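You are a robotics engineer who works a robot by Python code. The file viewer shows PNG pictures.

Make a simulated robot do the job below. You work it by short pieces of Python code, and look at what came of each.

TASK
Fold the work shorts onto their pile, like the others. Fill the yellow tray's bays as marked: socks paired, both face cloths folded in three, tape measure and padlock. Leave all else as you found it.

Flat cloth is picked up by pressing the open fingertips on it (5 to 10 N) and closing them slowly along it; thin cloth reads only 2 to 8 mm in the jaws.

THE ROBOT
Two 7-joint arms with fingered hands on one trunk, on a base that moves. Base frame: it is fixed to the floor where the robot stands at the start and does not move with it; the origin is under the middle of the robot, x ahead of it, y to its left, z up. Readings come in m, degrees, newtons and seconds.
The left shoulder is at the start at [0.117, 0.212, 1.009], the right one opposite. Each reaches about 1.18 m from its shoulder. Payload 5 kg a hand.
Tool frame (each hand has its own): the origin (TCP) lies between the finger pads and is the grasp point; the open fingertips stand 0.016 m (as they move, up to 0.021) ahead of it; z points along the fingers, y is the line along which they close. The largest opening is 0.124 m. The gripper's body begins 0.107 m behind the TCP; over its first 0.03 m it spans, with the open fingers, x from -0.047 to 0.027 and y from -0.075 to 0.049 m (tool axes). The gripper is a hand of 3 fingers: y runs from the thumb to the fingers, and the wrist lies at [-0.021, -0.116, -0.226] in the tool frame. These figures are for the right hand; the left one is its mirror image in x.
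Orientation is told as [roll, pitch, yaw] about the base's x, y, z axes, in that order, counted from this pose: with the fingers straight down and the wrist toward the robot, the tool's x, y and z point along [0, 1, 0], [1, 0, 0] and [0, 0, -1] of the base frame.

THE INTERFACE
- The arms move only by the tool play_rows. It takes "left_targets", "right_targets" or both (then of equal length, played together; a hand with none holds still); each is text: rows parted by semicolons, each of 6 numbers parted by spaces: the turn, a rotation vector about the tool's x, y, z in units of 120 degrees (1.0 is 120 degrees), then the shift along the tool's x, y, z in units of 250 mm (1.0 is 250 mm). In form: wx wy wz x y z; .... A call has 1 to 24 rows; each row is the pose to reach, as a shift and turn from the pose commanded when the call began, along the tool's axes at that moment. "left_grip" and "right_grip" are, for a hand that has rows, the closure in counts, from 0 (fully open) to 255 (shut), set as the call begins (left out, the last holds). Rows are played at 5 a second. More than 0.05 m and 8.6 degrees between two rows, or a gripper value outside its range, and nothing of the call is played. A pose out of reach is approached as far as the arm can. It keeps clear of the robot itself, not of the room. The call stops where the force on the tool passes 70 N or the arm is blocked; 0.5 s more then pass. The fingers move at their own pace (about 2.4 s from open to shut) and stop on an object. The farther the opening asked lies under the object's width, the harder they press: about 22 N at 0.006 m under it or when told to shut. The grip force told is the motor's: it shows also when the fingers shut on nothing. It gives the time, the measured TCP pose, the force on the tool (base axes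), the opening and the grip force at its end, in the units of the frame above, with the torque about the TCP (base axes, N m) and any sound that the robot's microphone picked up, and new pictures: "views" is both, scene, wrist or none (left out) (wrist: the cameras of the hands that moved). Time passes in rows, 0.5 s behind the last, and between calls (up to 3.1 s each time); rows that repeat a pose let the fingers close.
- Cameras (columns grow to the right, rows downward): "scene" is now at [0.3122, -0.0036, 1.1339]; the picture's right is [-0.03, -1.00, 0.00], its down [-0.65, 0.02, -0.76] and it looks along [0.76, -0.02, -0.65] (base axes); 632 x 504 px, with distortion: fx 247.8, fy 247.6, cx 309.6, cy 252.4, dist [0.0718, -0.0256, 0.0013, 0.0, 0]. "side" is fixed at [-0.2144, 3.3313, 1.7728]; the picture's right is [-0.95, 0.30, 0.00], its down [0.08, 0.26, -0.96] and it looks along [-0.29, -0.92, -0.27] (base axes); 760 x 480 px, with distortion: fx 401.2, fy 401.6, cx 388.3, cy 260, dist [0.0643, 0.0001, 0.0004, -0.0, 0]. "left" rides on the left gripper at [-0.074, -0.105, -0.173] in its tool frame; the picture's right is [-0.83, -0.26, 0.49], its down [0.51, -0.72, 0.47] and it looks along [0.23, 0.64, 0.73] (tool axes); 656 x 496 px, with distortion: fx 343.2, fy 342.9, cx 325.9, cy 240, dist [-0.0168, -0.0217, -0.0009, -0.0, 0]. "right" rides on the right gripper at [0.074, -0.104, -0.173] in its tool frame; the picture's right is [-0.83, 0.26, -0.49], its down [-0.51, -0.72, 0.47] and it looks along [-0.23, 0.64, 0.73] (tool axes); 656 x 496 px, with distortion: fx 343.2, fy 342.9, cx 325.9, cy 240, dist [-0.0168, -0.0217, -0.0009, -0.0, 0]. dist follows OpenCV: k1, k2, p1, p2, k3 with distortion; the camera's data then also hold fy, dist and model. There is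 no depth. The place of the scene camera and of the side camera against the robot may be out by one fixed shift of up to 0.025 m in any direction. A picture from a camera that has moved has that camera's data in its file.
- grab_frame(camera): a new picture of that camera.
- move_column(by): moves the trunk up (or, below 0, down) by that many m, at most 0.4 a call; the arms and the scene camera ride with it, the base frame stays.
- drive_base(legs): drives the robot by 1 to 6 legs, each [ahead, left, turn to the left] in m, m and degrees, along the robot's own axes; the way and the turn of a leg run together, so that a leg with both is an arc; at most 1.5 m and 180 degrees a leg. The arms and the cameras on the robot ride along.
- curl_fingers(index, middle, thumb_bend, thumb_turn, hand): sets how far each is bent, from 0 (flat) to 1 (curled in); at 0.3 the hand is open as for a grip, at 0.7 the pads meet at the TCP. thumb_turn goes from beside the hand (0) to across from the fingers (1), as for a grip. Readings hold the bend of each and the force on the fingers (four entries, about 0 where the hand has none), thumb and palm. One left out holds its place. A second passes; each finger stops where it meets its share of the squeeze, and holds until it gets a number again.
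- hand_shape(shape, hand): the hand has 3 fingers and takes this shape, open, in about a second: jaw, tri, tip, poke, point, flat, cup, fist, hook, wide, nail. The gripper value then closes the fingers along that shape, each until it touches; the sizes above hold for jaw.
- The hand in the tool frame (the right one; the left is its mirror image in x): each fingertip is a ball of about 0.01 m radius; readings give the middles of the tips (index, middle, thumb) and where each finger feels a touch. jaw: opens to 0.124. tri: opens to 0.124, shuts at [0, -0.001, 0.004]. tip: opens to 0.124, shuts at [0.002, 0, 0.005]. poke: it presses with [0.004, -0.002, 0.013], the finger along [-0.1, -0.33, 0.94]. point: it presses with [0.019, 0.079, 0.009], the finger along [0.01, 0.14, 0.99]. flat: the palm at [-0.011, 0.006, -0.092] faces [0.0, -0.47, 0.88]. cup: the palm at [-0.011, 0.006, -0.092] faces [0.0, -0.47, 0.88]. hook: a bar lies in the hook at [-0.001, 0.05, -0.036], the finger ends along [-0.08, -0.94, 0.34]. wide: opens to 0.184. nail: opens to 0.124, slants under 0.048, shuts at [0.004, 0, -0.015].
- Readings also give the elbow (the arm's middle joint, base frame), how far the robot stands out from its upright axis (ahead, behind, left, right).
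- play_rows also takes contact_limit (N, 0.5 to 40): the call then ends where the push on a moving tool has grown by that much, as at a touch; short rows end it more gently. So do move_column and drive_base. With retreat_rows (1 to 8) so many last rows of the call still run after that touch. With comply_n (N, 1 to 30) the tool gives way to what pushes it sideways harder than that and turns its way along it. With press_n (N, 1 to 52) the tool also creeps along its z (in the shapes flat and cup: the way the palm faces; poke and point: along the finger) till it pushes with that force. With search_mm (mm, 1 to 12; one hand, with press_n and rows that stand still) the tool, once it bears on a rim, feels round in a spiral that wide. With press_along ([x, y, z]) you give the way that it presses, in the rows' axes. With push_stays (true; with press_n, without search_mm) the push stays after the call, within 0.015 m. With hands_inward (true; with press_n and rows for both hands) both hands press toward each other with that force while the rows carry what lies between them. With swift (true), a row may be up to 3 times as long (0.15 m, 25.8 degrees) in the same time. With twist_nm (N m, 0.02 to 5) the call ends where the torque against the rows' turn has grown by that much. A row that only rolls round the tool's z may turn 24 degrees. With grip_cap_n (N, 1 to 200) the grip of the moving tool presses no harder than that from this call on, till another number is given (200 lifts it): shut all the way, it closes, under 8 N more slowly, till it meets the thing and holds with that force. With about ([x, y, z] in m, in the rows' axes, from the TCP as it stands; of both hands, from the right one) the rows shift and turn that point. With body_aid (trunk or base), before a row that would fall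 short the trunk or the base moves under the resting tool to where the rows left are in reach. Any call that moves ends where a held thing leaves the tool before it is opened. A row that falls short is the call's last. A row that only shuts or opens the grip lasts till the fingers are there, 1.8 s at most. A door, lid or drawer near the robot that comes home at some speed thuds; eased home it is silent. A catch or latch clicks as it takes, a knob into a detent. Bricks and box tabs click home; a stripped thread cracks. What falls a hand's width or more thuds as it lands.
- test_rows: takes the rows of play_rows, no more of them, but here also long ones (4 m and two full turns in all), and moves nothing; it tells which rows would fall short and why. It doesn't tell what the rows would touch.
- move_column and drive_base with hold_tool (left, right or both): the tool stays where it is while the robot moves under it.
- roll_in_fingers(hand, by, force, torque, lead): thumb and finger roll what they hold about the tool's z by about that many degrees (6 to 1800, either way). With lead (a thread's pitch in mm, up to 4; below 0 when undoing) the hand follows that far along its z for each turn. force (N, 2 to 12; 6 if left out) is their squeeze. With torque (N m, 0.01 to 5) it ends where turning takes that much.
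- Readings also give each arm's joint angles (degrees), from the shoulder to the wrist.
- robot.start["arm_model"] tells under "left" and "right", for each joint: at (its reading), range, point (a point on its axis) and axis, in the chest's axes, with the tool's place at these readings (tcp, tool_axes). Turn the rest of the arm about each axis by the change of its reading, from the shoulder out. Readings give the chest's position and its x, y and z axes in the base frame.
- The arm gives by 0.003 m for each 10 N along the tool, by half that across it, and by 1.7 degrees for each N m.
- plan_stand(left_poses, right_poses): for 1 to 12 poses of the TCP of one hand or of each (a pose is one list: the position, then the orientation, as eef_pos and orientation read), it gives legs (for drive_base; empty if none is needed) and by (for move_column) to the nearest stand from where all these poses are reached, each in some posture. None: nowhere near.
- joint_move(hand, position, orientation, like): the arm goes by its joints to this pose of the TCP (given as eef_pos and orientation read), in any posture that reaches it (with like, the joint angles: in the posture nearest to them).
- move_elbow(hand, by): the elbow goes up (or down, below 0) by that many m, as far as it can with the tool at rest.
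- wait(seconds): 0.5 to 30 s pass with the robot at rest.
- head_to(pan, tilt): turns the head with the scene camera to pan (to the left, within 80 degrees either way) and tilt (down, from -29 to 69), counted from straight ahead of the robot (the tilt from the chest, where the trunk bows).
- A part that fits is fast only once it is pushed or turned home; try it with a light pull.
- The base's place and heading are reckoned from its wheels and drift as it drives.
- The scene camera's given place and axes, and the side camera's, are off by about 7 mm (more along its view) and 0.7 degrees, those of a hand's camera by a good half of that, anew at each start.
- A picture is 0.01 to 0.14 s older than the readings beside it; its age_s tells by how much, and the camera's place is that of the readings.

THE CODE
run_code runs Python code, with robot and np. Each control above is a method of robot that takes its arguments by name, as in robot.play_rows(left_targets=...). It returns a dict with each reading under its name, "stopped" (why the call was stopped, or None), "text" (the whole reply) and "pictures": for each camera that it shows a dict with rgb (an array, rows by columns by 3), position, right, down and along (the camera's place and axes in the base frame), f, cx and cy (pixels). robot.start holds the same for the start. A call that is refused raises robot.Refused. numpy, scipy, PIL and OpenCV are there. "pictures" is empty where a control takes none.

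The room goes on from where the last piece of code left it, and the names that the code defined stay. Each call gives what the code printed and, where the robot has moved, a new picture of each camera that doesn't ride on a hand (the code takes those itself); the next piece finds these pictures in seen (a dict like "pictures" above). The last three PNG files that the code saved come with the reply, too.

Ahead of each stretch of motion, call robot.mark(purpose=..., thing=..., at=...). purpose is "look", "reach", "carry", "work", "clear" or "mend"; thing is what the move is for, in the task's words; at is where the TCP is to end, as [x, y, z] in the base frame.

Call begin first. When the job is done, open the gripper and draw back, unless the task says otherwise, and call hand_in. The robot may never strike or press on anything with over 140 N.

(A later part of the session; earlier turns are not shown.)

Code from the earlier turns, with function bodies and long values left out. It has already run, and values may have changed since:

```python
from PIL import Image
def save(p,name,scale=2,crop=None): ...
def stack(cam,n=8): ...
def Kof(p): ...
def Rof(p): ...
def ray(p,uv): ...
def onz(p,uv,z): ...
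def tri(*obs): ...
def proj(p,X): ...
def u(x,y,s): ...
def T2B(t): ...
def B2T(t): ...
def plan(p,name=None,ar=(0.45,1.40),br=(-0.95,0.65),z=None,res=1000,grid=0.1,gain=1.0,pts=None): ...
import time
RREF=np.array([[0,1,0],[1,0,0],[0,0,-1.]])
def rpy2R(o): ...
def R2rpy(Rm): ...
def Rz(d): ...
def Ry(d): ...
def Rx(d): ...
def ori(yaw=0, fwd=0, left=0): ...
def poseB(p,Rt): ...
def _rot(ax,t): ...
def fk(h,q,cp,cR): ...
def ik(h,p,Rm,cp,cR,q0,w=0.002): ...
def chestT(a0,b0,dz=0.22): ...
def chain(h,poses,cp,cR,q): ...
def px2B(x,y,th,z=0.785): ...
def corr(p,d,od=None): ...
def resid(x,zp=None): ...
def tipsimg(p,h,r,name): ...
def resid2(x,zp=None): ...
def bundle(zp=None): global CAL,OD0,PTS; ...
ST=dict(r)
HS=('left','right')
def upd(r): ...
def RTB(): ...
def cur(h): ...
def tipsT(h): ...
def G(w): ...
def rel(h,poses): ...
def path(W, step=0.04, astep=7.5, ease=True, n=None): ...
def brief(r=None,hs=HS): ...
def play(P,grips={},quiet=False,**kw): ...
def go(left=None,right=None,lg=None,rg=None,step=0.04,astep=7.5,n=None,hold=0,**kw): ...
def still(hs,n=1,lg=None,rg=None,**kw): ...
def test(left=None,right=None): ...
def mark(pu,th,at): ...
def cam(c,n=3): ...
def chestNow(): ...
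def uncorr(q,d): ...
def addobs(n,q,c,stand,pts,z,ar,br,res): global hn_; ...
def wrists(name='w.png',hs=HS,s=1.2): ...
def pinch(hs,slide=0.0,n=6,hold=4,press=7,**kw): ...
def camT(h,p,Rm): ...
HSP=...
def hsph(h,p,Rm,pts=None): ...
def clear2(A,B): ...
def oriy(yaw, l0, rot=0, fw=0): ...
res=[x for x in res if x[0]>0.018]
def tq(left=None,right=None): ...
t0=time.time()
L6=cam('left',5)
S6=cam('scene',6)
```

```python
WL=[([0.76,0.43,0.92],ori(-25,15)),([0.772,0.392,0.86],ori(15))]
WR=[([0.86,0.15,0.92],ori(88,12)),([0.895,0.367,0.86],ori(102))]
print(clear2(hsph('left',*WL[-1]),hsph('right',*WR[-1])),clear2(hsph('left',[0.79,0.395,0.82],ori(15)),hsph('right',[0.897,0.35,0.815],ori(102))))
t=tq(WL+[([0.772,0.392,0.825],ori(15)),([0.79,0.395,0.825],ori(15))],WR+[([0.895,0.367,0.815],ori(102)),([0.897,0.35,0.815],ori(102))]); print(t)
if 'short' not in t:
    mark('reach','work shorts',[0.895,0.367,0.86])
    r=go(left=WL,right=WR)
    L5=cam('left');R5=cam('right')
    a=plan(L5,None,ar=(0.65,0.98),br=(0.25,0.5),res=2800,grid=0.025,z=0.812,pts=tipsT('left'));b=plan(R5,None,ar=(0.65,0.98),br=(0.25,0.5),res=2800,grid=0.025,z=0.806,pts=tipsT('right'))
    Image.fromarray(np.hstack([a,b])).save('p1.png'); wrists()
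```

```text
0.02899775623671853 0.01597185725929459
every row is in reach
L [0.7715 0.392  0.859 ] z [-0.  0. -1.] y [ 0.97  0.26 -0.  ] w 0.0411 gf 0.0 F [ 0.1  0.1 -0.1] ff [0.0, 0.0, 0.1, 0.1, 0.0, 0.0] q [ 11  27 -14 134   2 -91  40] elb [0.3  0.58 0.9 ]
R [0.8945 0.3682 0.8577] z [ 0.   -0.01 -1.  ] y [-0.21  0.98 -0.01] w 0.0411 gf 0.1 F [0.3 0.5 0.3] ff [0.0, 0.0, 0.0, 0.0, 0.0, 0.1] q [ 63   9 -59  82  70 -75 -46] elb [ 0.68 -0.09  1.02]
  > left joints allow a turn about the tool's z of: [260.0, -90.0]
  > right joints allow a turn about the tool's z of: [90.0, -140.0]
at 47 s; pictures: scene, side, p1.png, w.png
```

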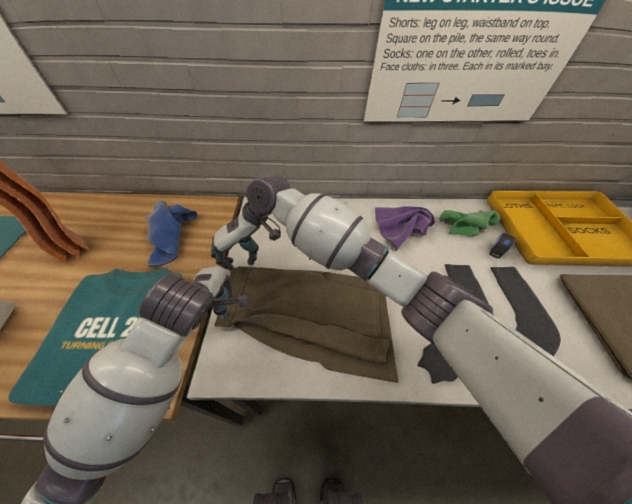

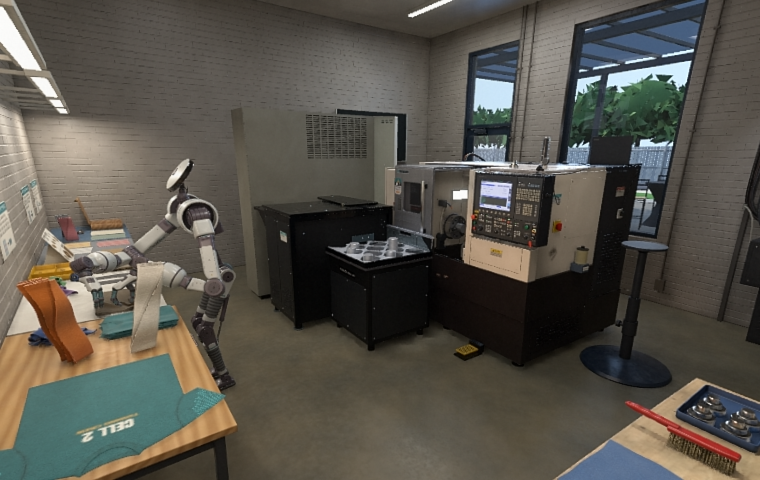

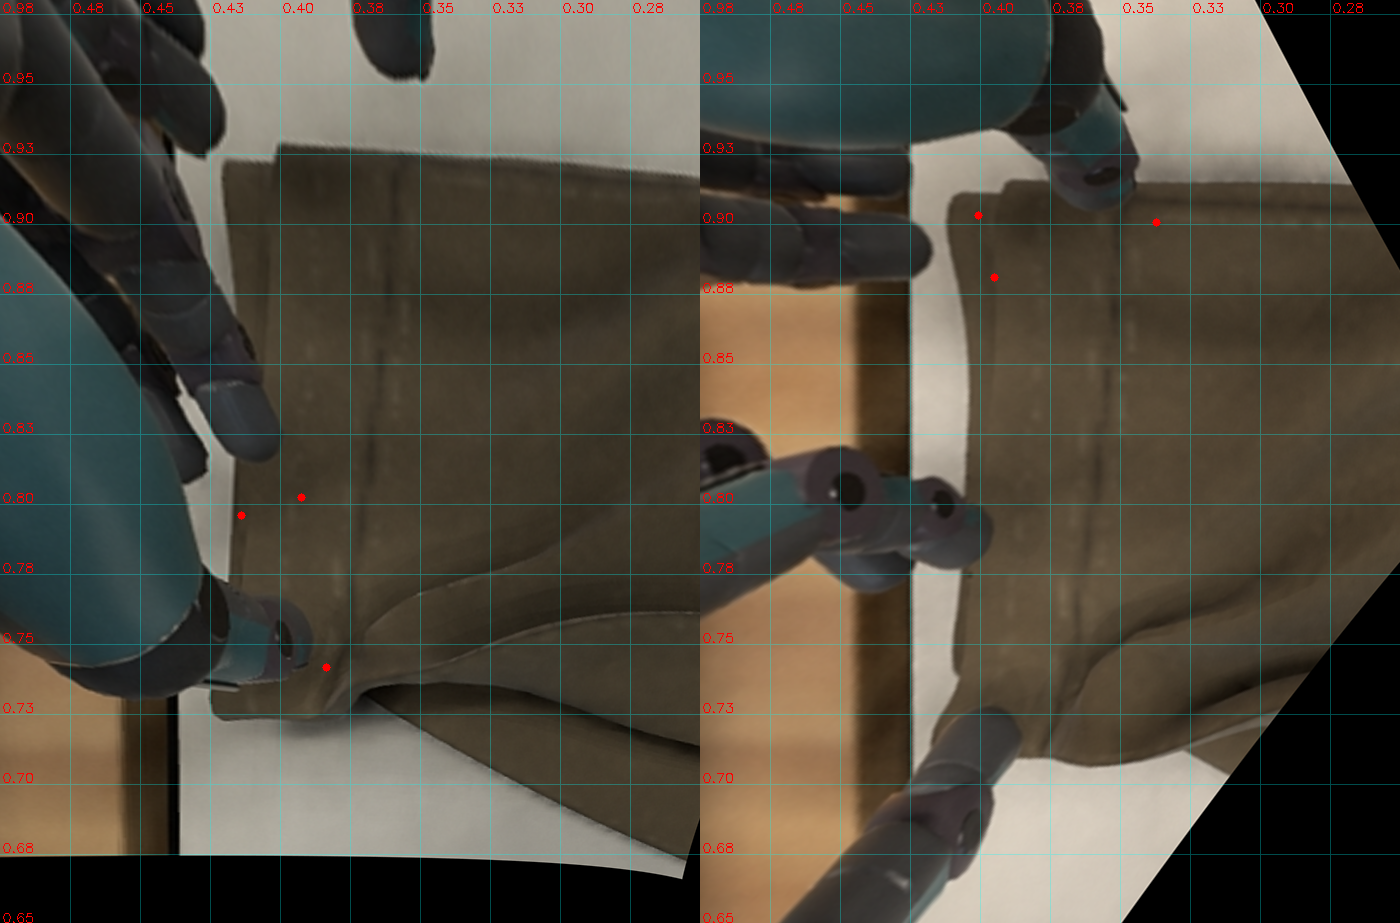

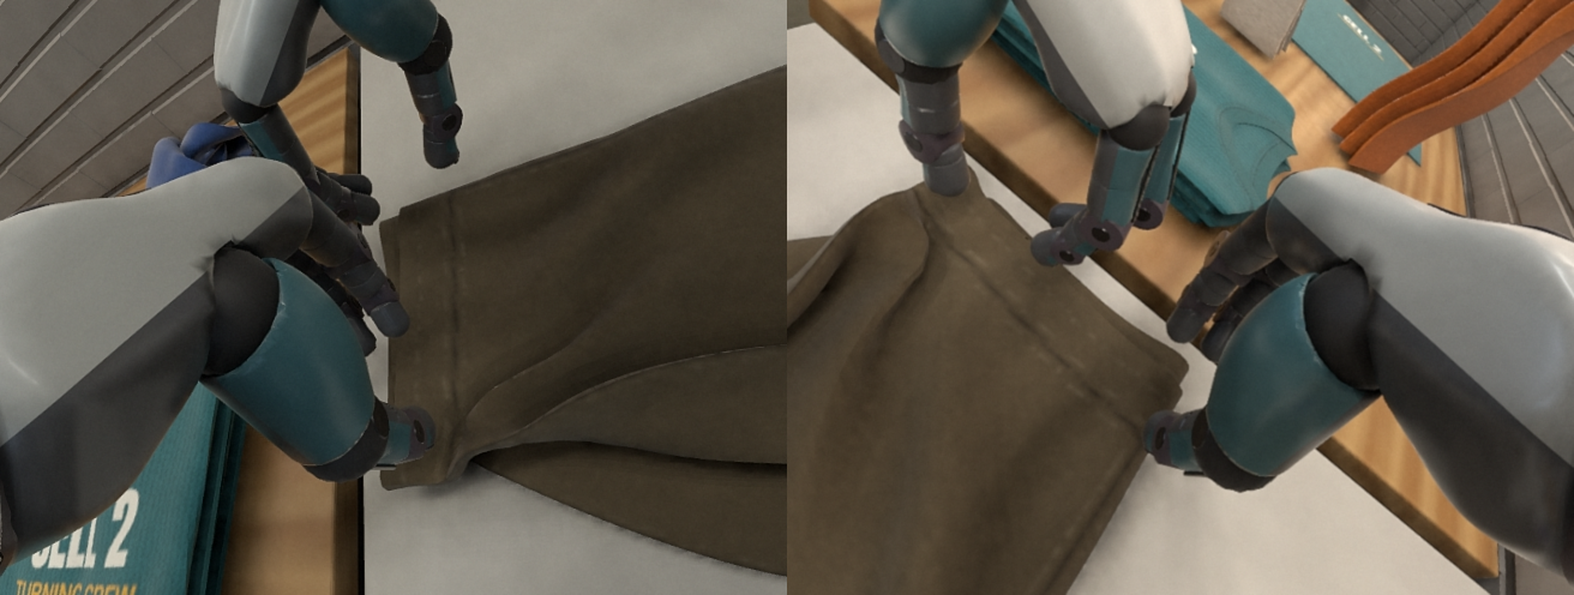

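```python
mark('reach','work shorts',[0.894,0.357,0.82])
r=go(left=[([0.777,0.389,0.836],ori(15))],right=[([0.894,0.357,0.828],ori(102))],step=0.015,quiet=True)
r=still(HS,7,press_n=8)
wrists('w0.png')
mark('work','work shorts',[0.897,0.342,0.82])
r=pinch(HS,dict(left=0.008,right=-0.014),n=4,hold=5,press=8)
print(ST['left_fingertips'],ST['right_fingertips'])
wrists()
```

```text
L [0.7773 0.3896 0.8251] z [ 0.01  0.   -1.  ] y [0.97 0.26 0.01] w 0.0401 gf 0.0 F [-0.5  1.2  9.1] ff [0.0, 0.0, 0.0, 0.0, 0.0, 0.1] q [ 10  27 -15 130   0 -86  40] elb [0.29 0.57 0.9 ]
R [0.8928 0.3572 0.8145] z [-0.    0.01 -1.  ] y [-0.21  0.98  0.01] w 0.0377 gf 0.1 F [-0.9  0.2  7.5] ff [0.0, 0.0, 0.0, 0.0, 0.1, 0.1] q [ 61  10 -59  79  70 -72 -50] elb [ 0.66 -0.1   1.01]
  > left_mean force: [-0.11, 0.35, 4.12]
  > right_mean force: [-0.3, 0.64, 2.96]
  > left joints allow a turn about the tool's z of: [260.0, -100.0]
  > right joints allow a turn about the tool's z of: [90.0, -130.0]
L [0.7851 0.3909 0.8249] z [ 0.01  0.   -1.  ] y [0.97 0.26 0.01] w 0.0133 gf 22.1 F [ 4.2 -0.8  5.1] ff [0.1, 0.0, 0.0, 0.1, 0.0, 0.0] q [ 10  26 -15 129   1 -85  40] elb [0.29 0.57 0.9 ]
R [0.8942 0.345  0.8139] z [-0.01  0.01 -1.  ] y [-0.21  0.98  0.01] w 0.0136 gf 22.1 F [-6.2  2.3  7.5] ff [0.0, 0.1, 0.0, 0.0, 0.0, 0.0] q [ 60  11 -58  80  71 -73 -51] elb [ 0.66 -0.11  1.01]
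  > left_mean force: [2.89, -0.09, 7.85]
  > right_mean force: [-5.24, 0.69, 8.0]
  > left joints allow a turn about the tool's z of: [260.0, -100.0]
  > right joints allow a turn about the tool's z of: [90.0, -130.0]
[[-0.0095, 0.0163, 0.0036], [0.0148, 0.018, 0.0029], [0.0006, -0.0022, 0.0011]] [[0.008, 0.0175, 0.004], [-0.0164, 0.0188, 0.0053], [0.0031, -0.0035, 0.0013]]
at 53 s; pictures: scene, side, w0.png, w.png
```

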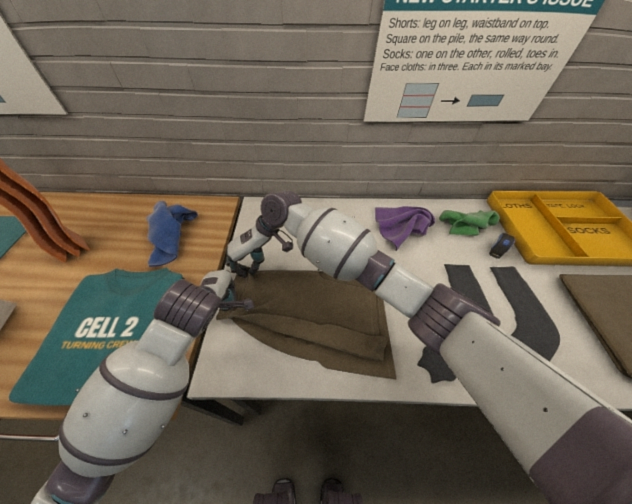

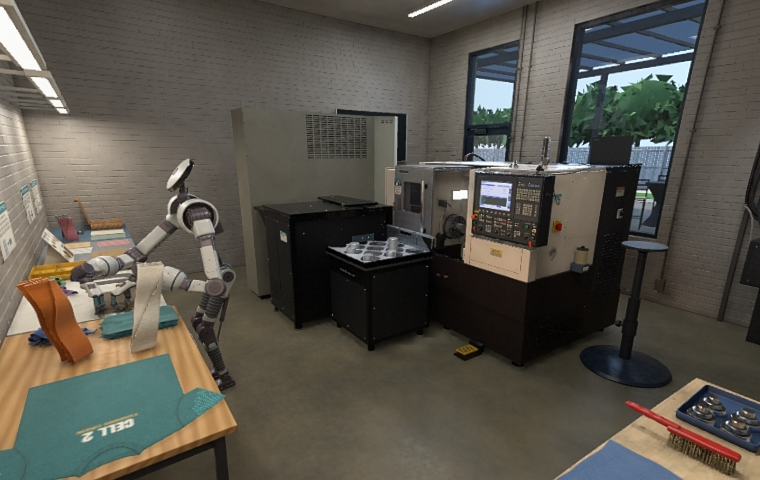

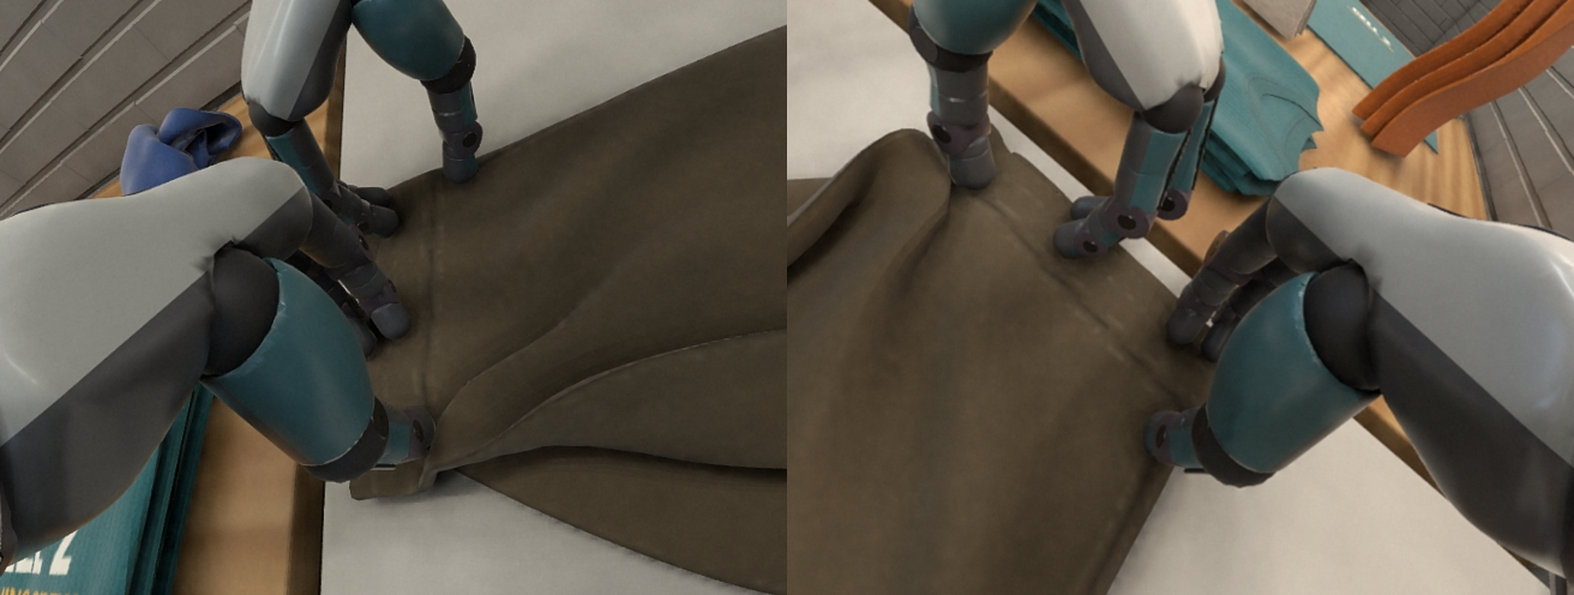

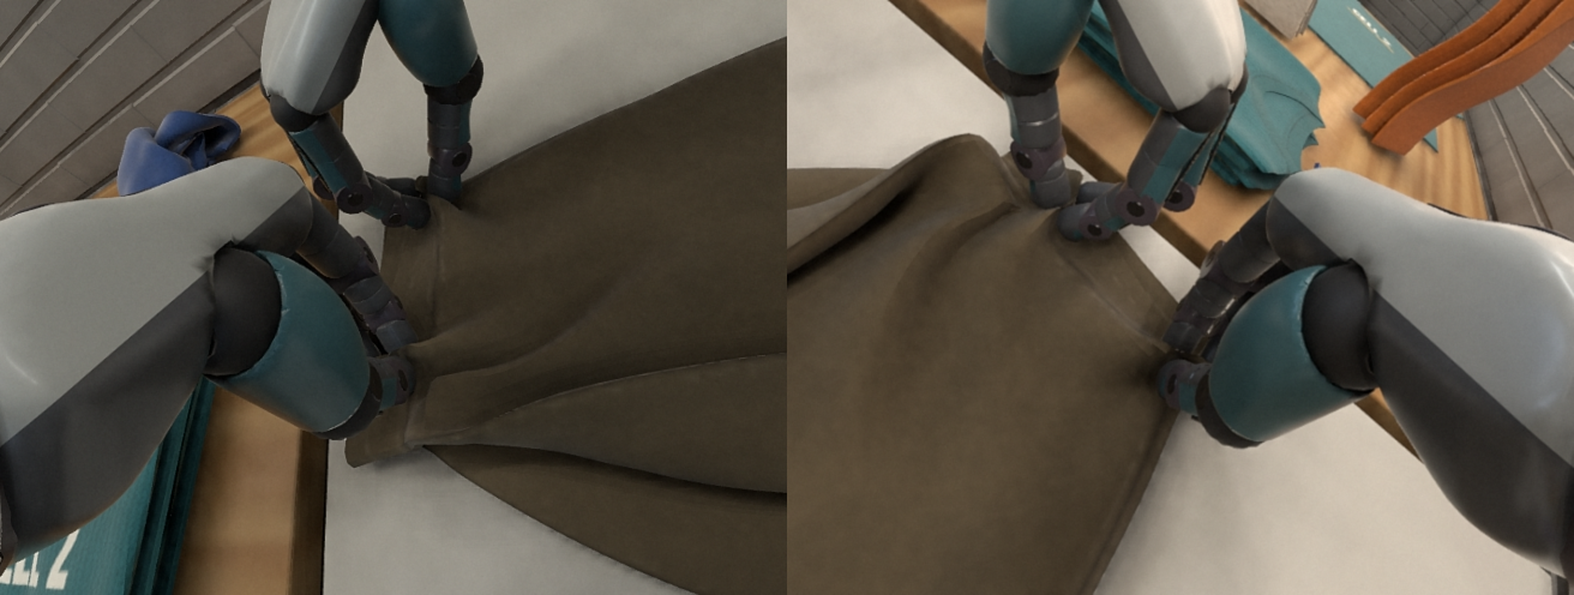

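```python
def pair(b,z,rot,sheet,aL=0.787,gap=0.104,rotR=None):
    # b,z: left TCP; sheet: angle of the cloth below -b direction (0 flat, 90 hanging, 180 flipped)
    s=np.radians(sheet)
    return ([aL,b,z],oriy(15,0,rot)),([aL+gap,b-0.012-0.034*np.cos(s),z-0.011-0.034*np.sin(s)],oriy(102,0,rot if rotR is None else rotR))
seq=[pair(0.388,0.85,2,5),pair(0.365,0.95,20,45)]
t=tq([s[0] for s in seq],[s[1] for s in seq]); print(t)
if 'short' not in t:
    mark('carry','work shorts',seq[-1][1][0])
    r=go(left=[s[0] for s in seq],right=[s[1] for s in seq],step=0.02)
    wrists(); save(stack('side',3),'side.png',8,(60,230,220,340)); save(stack('scene',3),'s.png',5,(170,180,430,400))
```

```text
every row is in reach
L [0.7874 0.3654 0.9474] z [-0.    0.34 -0.94] y [0.97 0.24 0.08] w 0.0071 gf 22.4 F [-0.1 -0.1 -0.7] ff [0.1, 0.1, 0.0, 0.0, 0.0, 0.1] q [  28   24  -30  136  -16 -113   31] elb [0.42 0.55 0.91]
R [0.8937 0.3277 0.9119] z [ 0.01  0.33 -0.94] y [-0.21  0.92  0.32] w 0.0078 gf 22.6 F [-0.   0.3 -0.4] ff [0.0, 0.0, 0.1, 0.1, 0.0, 0.1] q [ 56  16 -47  91  82 -69 -57] elb [ 0.63 -0.16  0.99]
  > left joints allow a turn about the tool's z of: [270.0, -90.0]
  > right joints allow a turn about the tool's z of: [90.0, -140.0]
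at 56 s; pictures: scene, side, w.png, side.png, s.png
```

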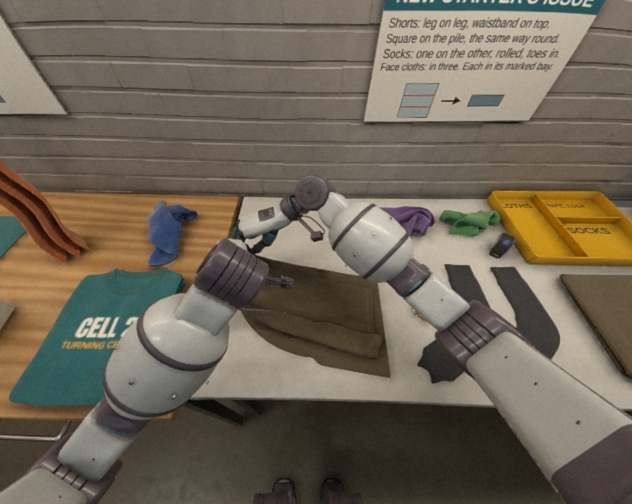

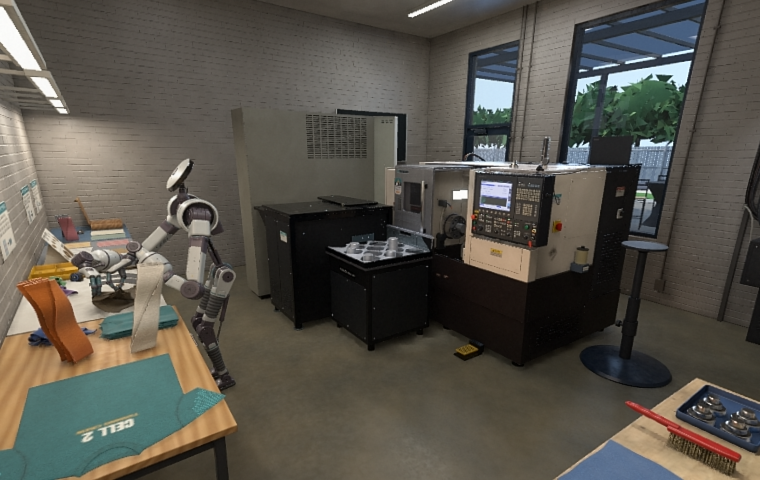

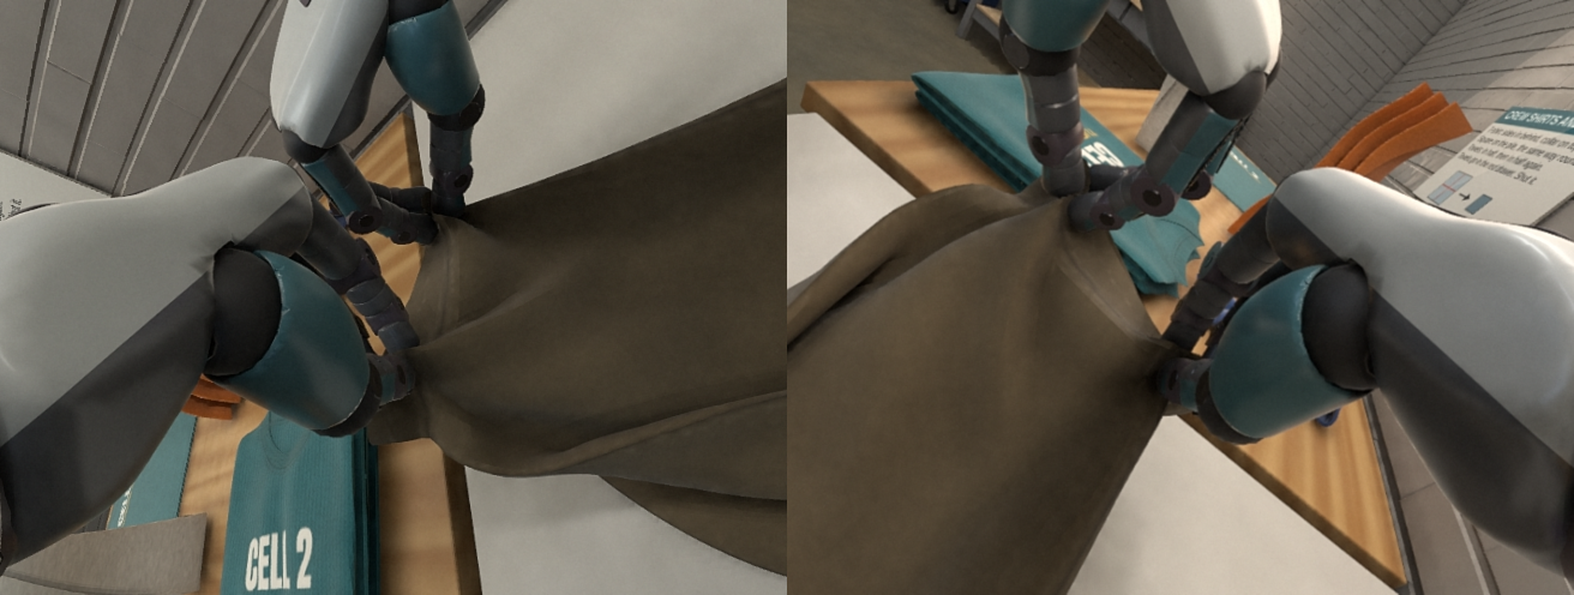

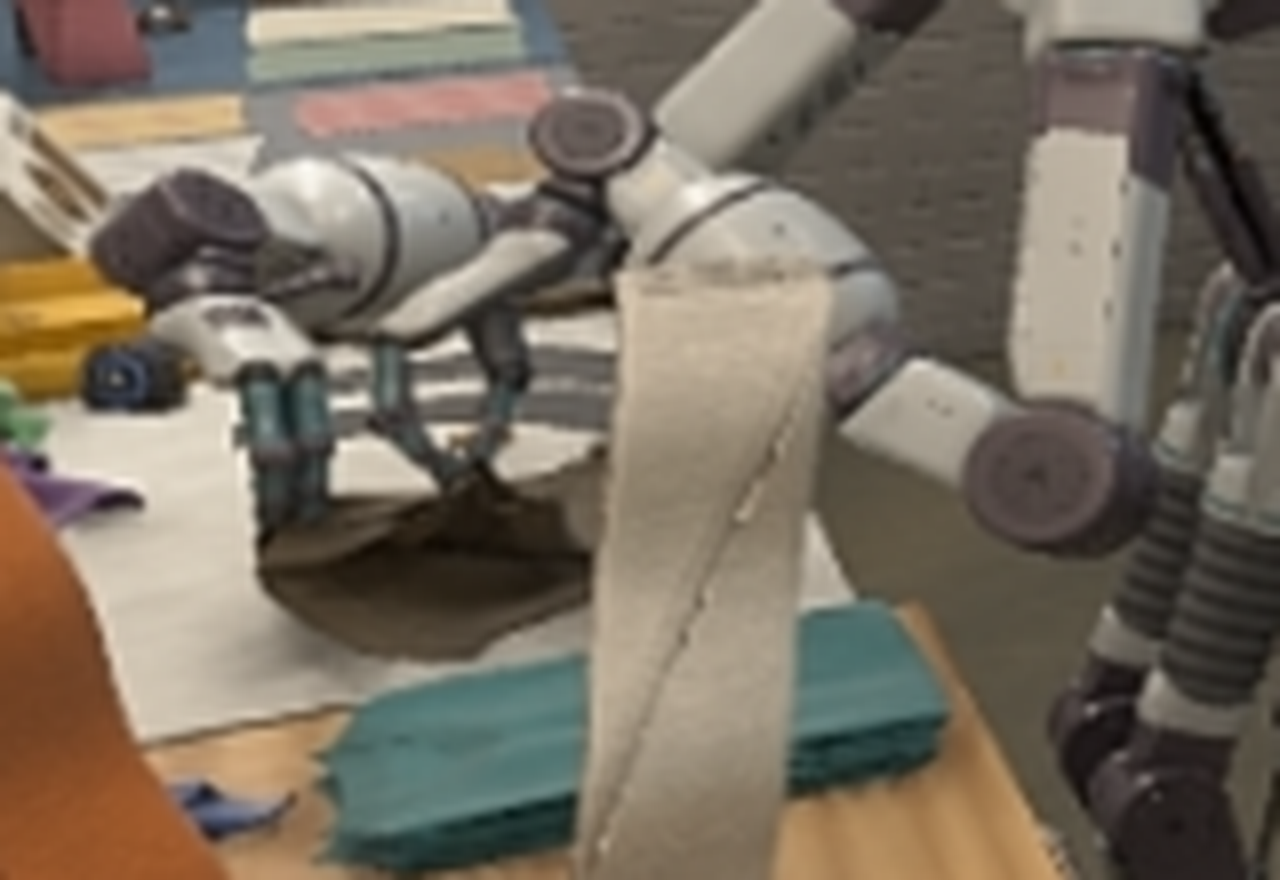

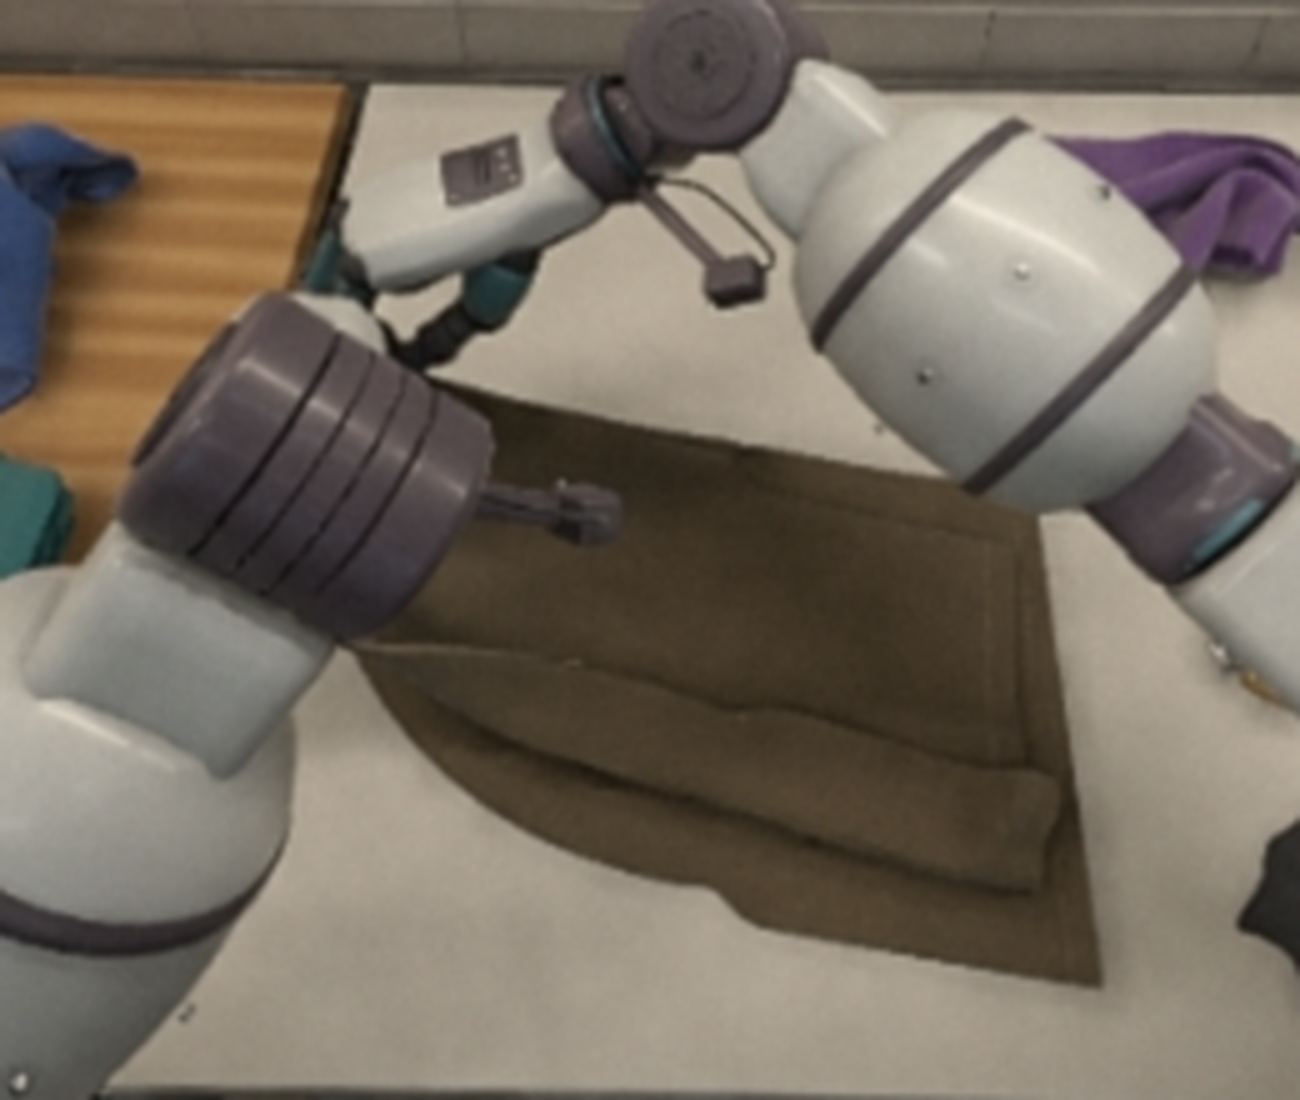

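```python
for da,bb,rot in [(0,0.33,60),(0.08,0.33,60),(0.08,0.40,60),(0.08,0.33,80),(0.12,0.36,45)]:
    seq=[pair(0.36+(bb-0.36)*.3,1.07,rot*.65,70,0.787+da*.4),pair(0.36+(bb-0.36)*.6,1.2,rot*.9,85,0.787+da*.8),pair(bb,1.33,rot,90,0.787+da)]
    print(da,bb,rot,tq([s[0] for s in seq],[s[1] for s in seq]))
```

```text
0 0.33 60 every row is in reach
0.08 0.33 60 every row is in reach
0.08 0.4 60 every row is in reach
0.08 0.33 80 every row is in reach
0.12 0.36 45 every row is in reach
at 56 s; pictures: scene, side
```

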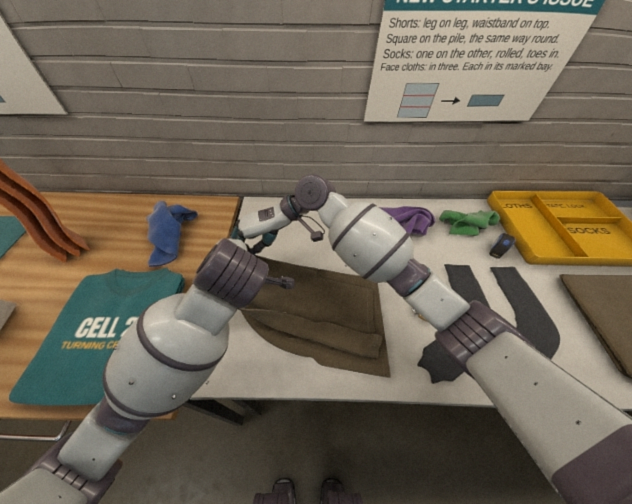

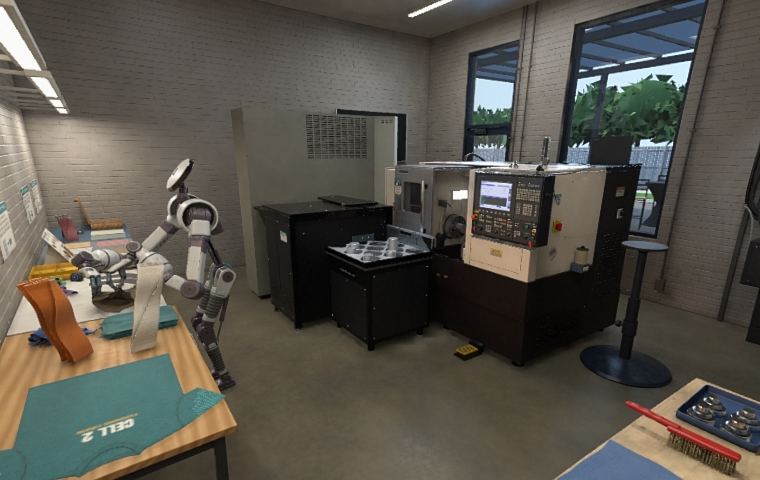

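```python
da,bb,rot=0.08,0.33,65
seq=[pair(0.35,1.07,42,70,0.787+da*.4),pair(0.34,1.2,58,85,0.787+da*.8),pair(bb,1.33,rot,90,0.787+da)]
mark('carry','work shorts',seq[-1][1][0])
r=go(left=[s[0] for s in seq],right=[s[1] for s in seq],step=0.025,astep=5)
wrists(); save(stack('side',3),'side.png',7,(40,190,220,340)); save(stack('scene',3),'s.png',2)
```

```text
L [0.8686 0.3304 1.3294] z [-0.01  0.91 -0.43] y [0.97 0.11 0.23] w 0.0044 gf 22.2 F [-0.2 -0.  -1.3] ff [0.0, 0.1, 0.0, 0.1, 0.0, 0.0] q [  62   -6  -32  121  -70 -116  -42] elb [0.67 0.31 1.02]
R [0.9721 0.317  1.2842] z [-0.01  0.91 -0.42] y [-0.21  0.41  0.89] w 0.0075 gf 22.3 F [ 0.5  0.7 -1.1] ff [0.0, 0.1, 0.0, 0.1, 0.0, 0.1] q [ 65  12 -28  88 120 -61 -67] elb [ 0.69 -0.13  1.05]
  > left joints allow a turn about the tool's z of: [30.0, -90.0]
  > right joints allow a turn about the tool's z of: [40.0, -130.0]
at 61 s; pictures: scene, side, w.png, side.png, s.png
```

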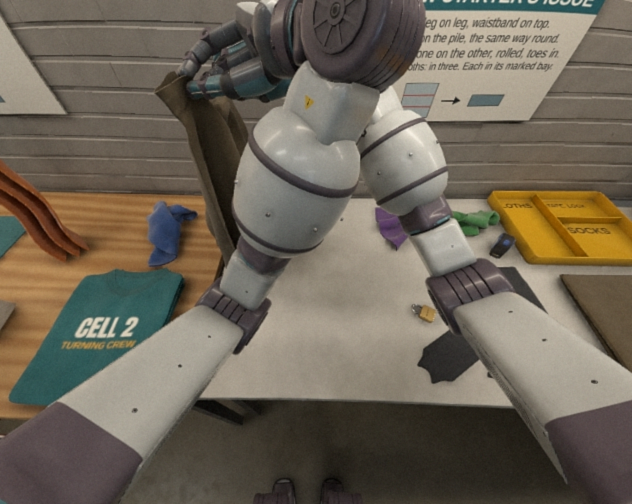

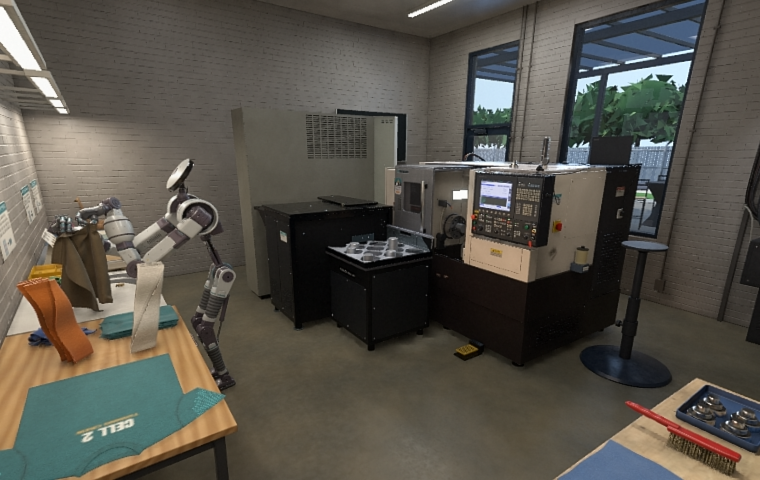

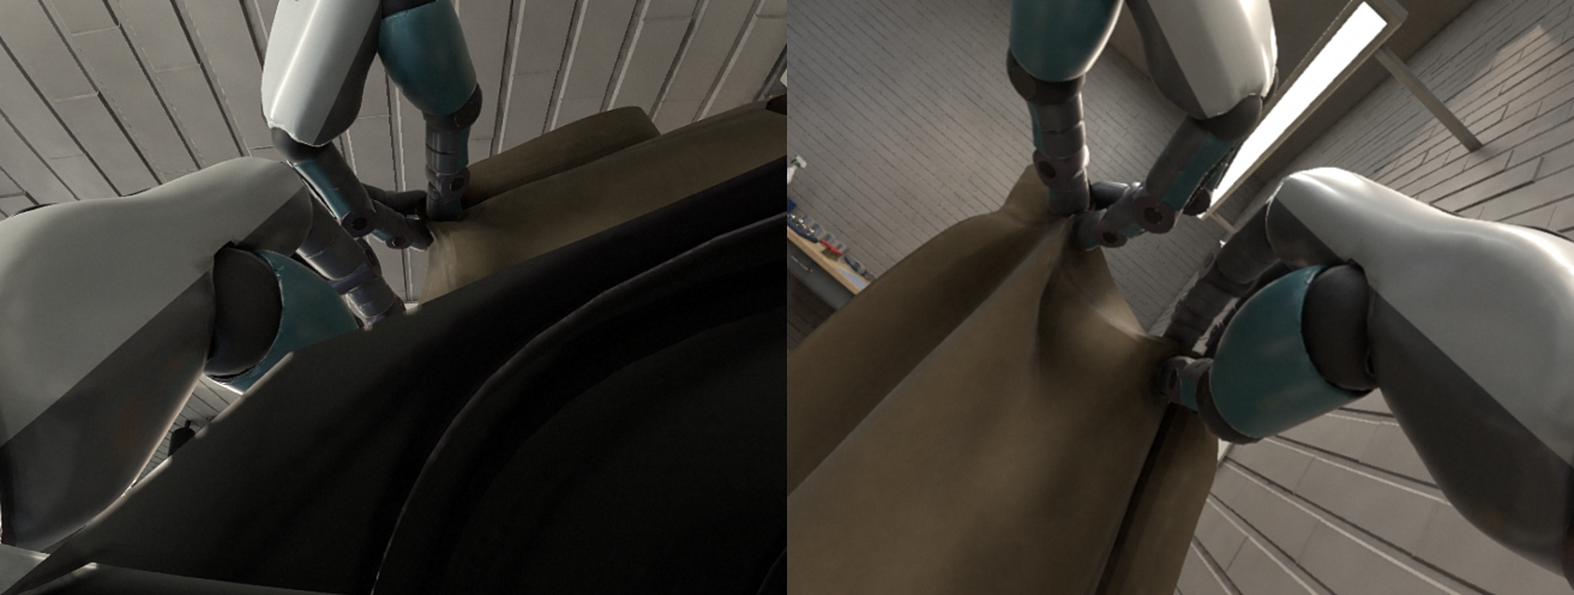

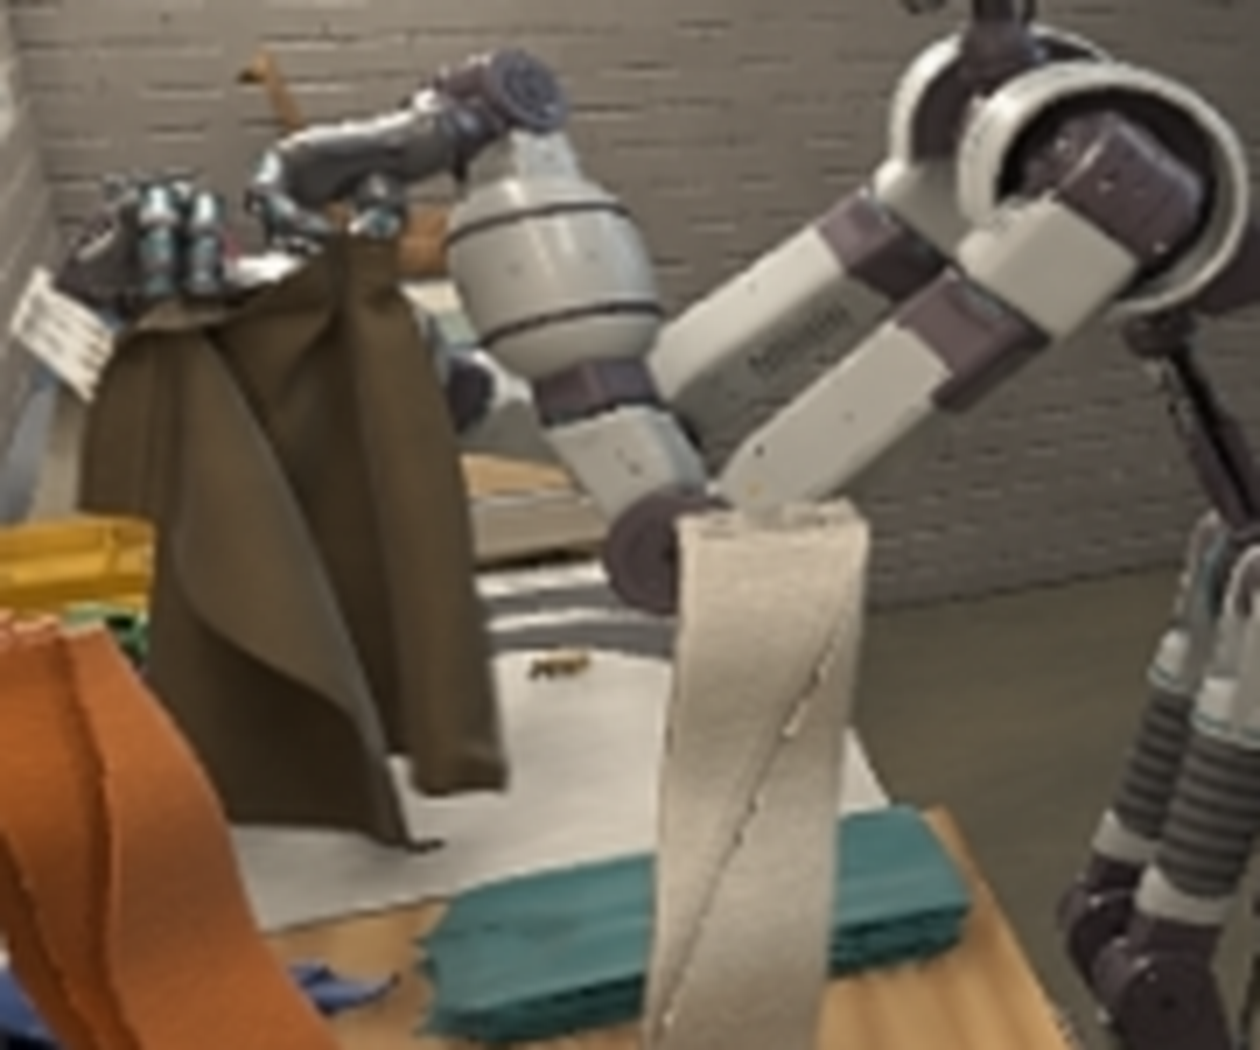

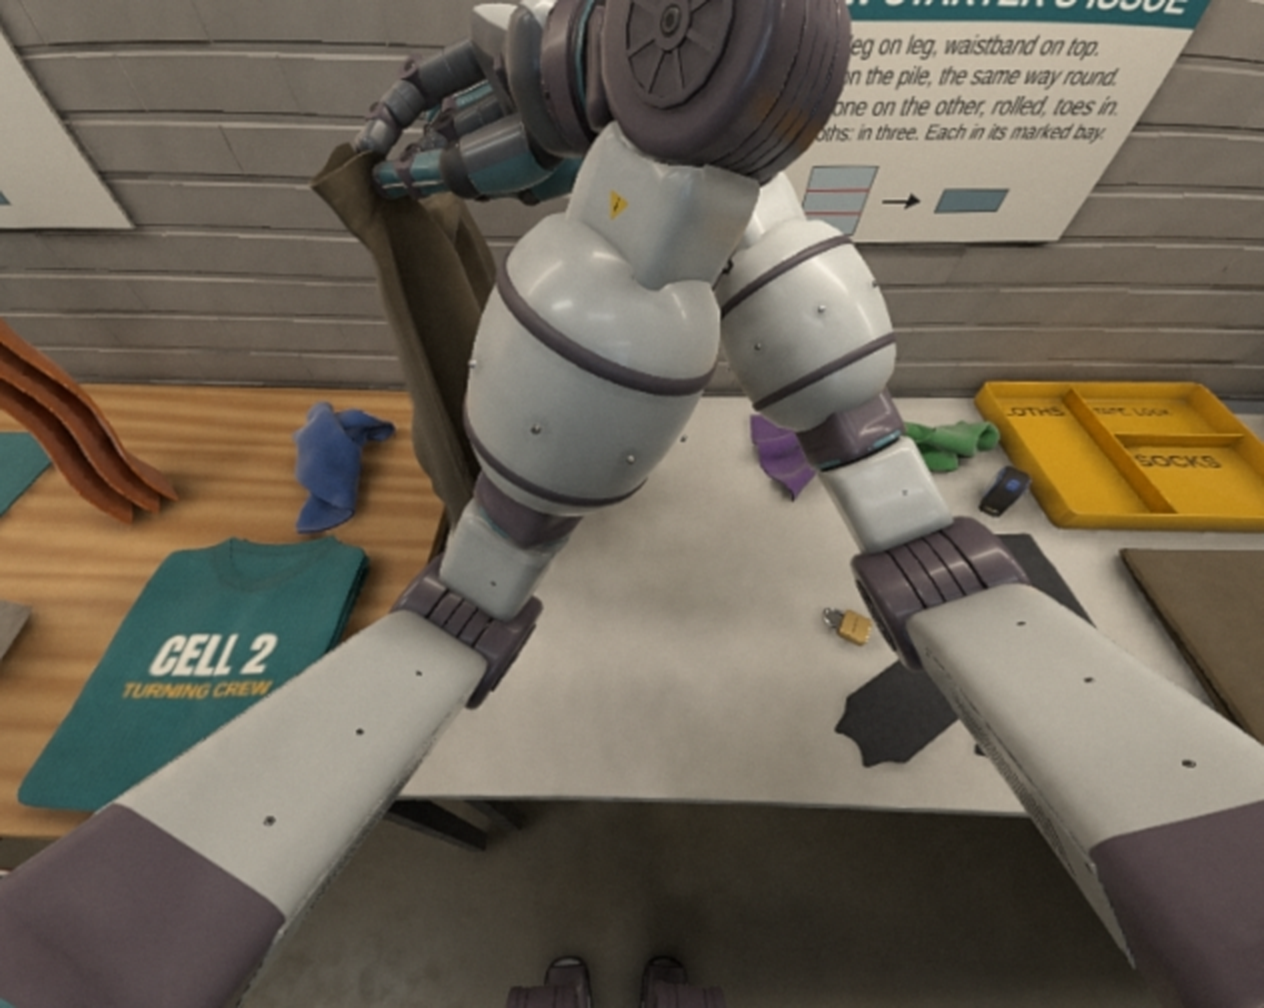

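```python
def mk(rot_end,aL=0.86,b_end=-0.04):
    return [pair(0.42,1.365,65,90,aL),pair(0.40,1.29,62,90,aL),pair(0.25,1.13,60,110,aL),pair(0.10,0.98,(60+rot_end)/2,130,aL),pair(b_end,0.865,rot_end,160,aL)]
for re in (55,40,25):
    seq=mk(re); print(re,tq([s[0] for s in seq],[s[1] for s in seq]))
    print([round((hsph(h,*p)[0][:,2]-HSP[:,3]).min(),3) for h,p in zip(HS,seq[-1])])
SD1=stack('side',8); save(SD1,'side.png',12,(40,210,130,325))
```

```text
55 left: row 5 (row 5: the arm would meet the other arm; short by 0.161 m and 2.0 degrees; no clear posture reaches the last pose from here; it does with the base 0.1 m ahead and 0.0 to the left; it does with the tool turned by [6.0, -7.0, -12.0] degrees about the base axes
[np.float64(0.855), np.float64(0.818)]
40 left: row 5 (row 5: the arm would meet the other arm; short by 0.119 m and 7.0 degrees; the last pose is in reach with the trunk moved by -0.25 m
[np.float64(0.857), np.float64(0.832)]
25 left: row 5 (row 5: the arm would meet the other arm; short by 0.058 m and 5.0 degrees; the last pose is in reach with the trunk moved by -0.25 m
[np.float64(0.858), np.float64(0.84)]
at 66 s; pictures: scene, side, side.png
```

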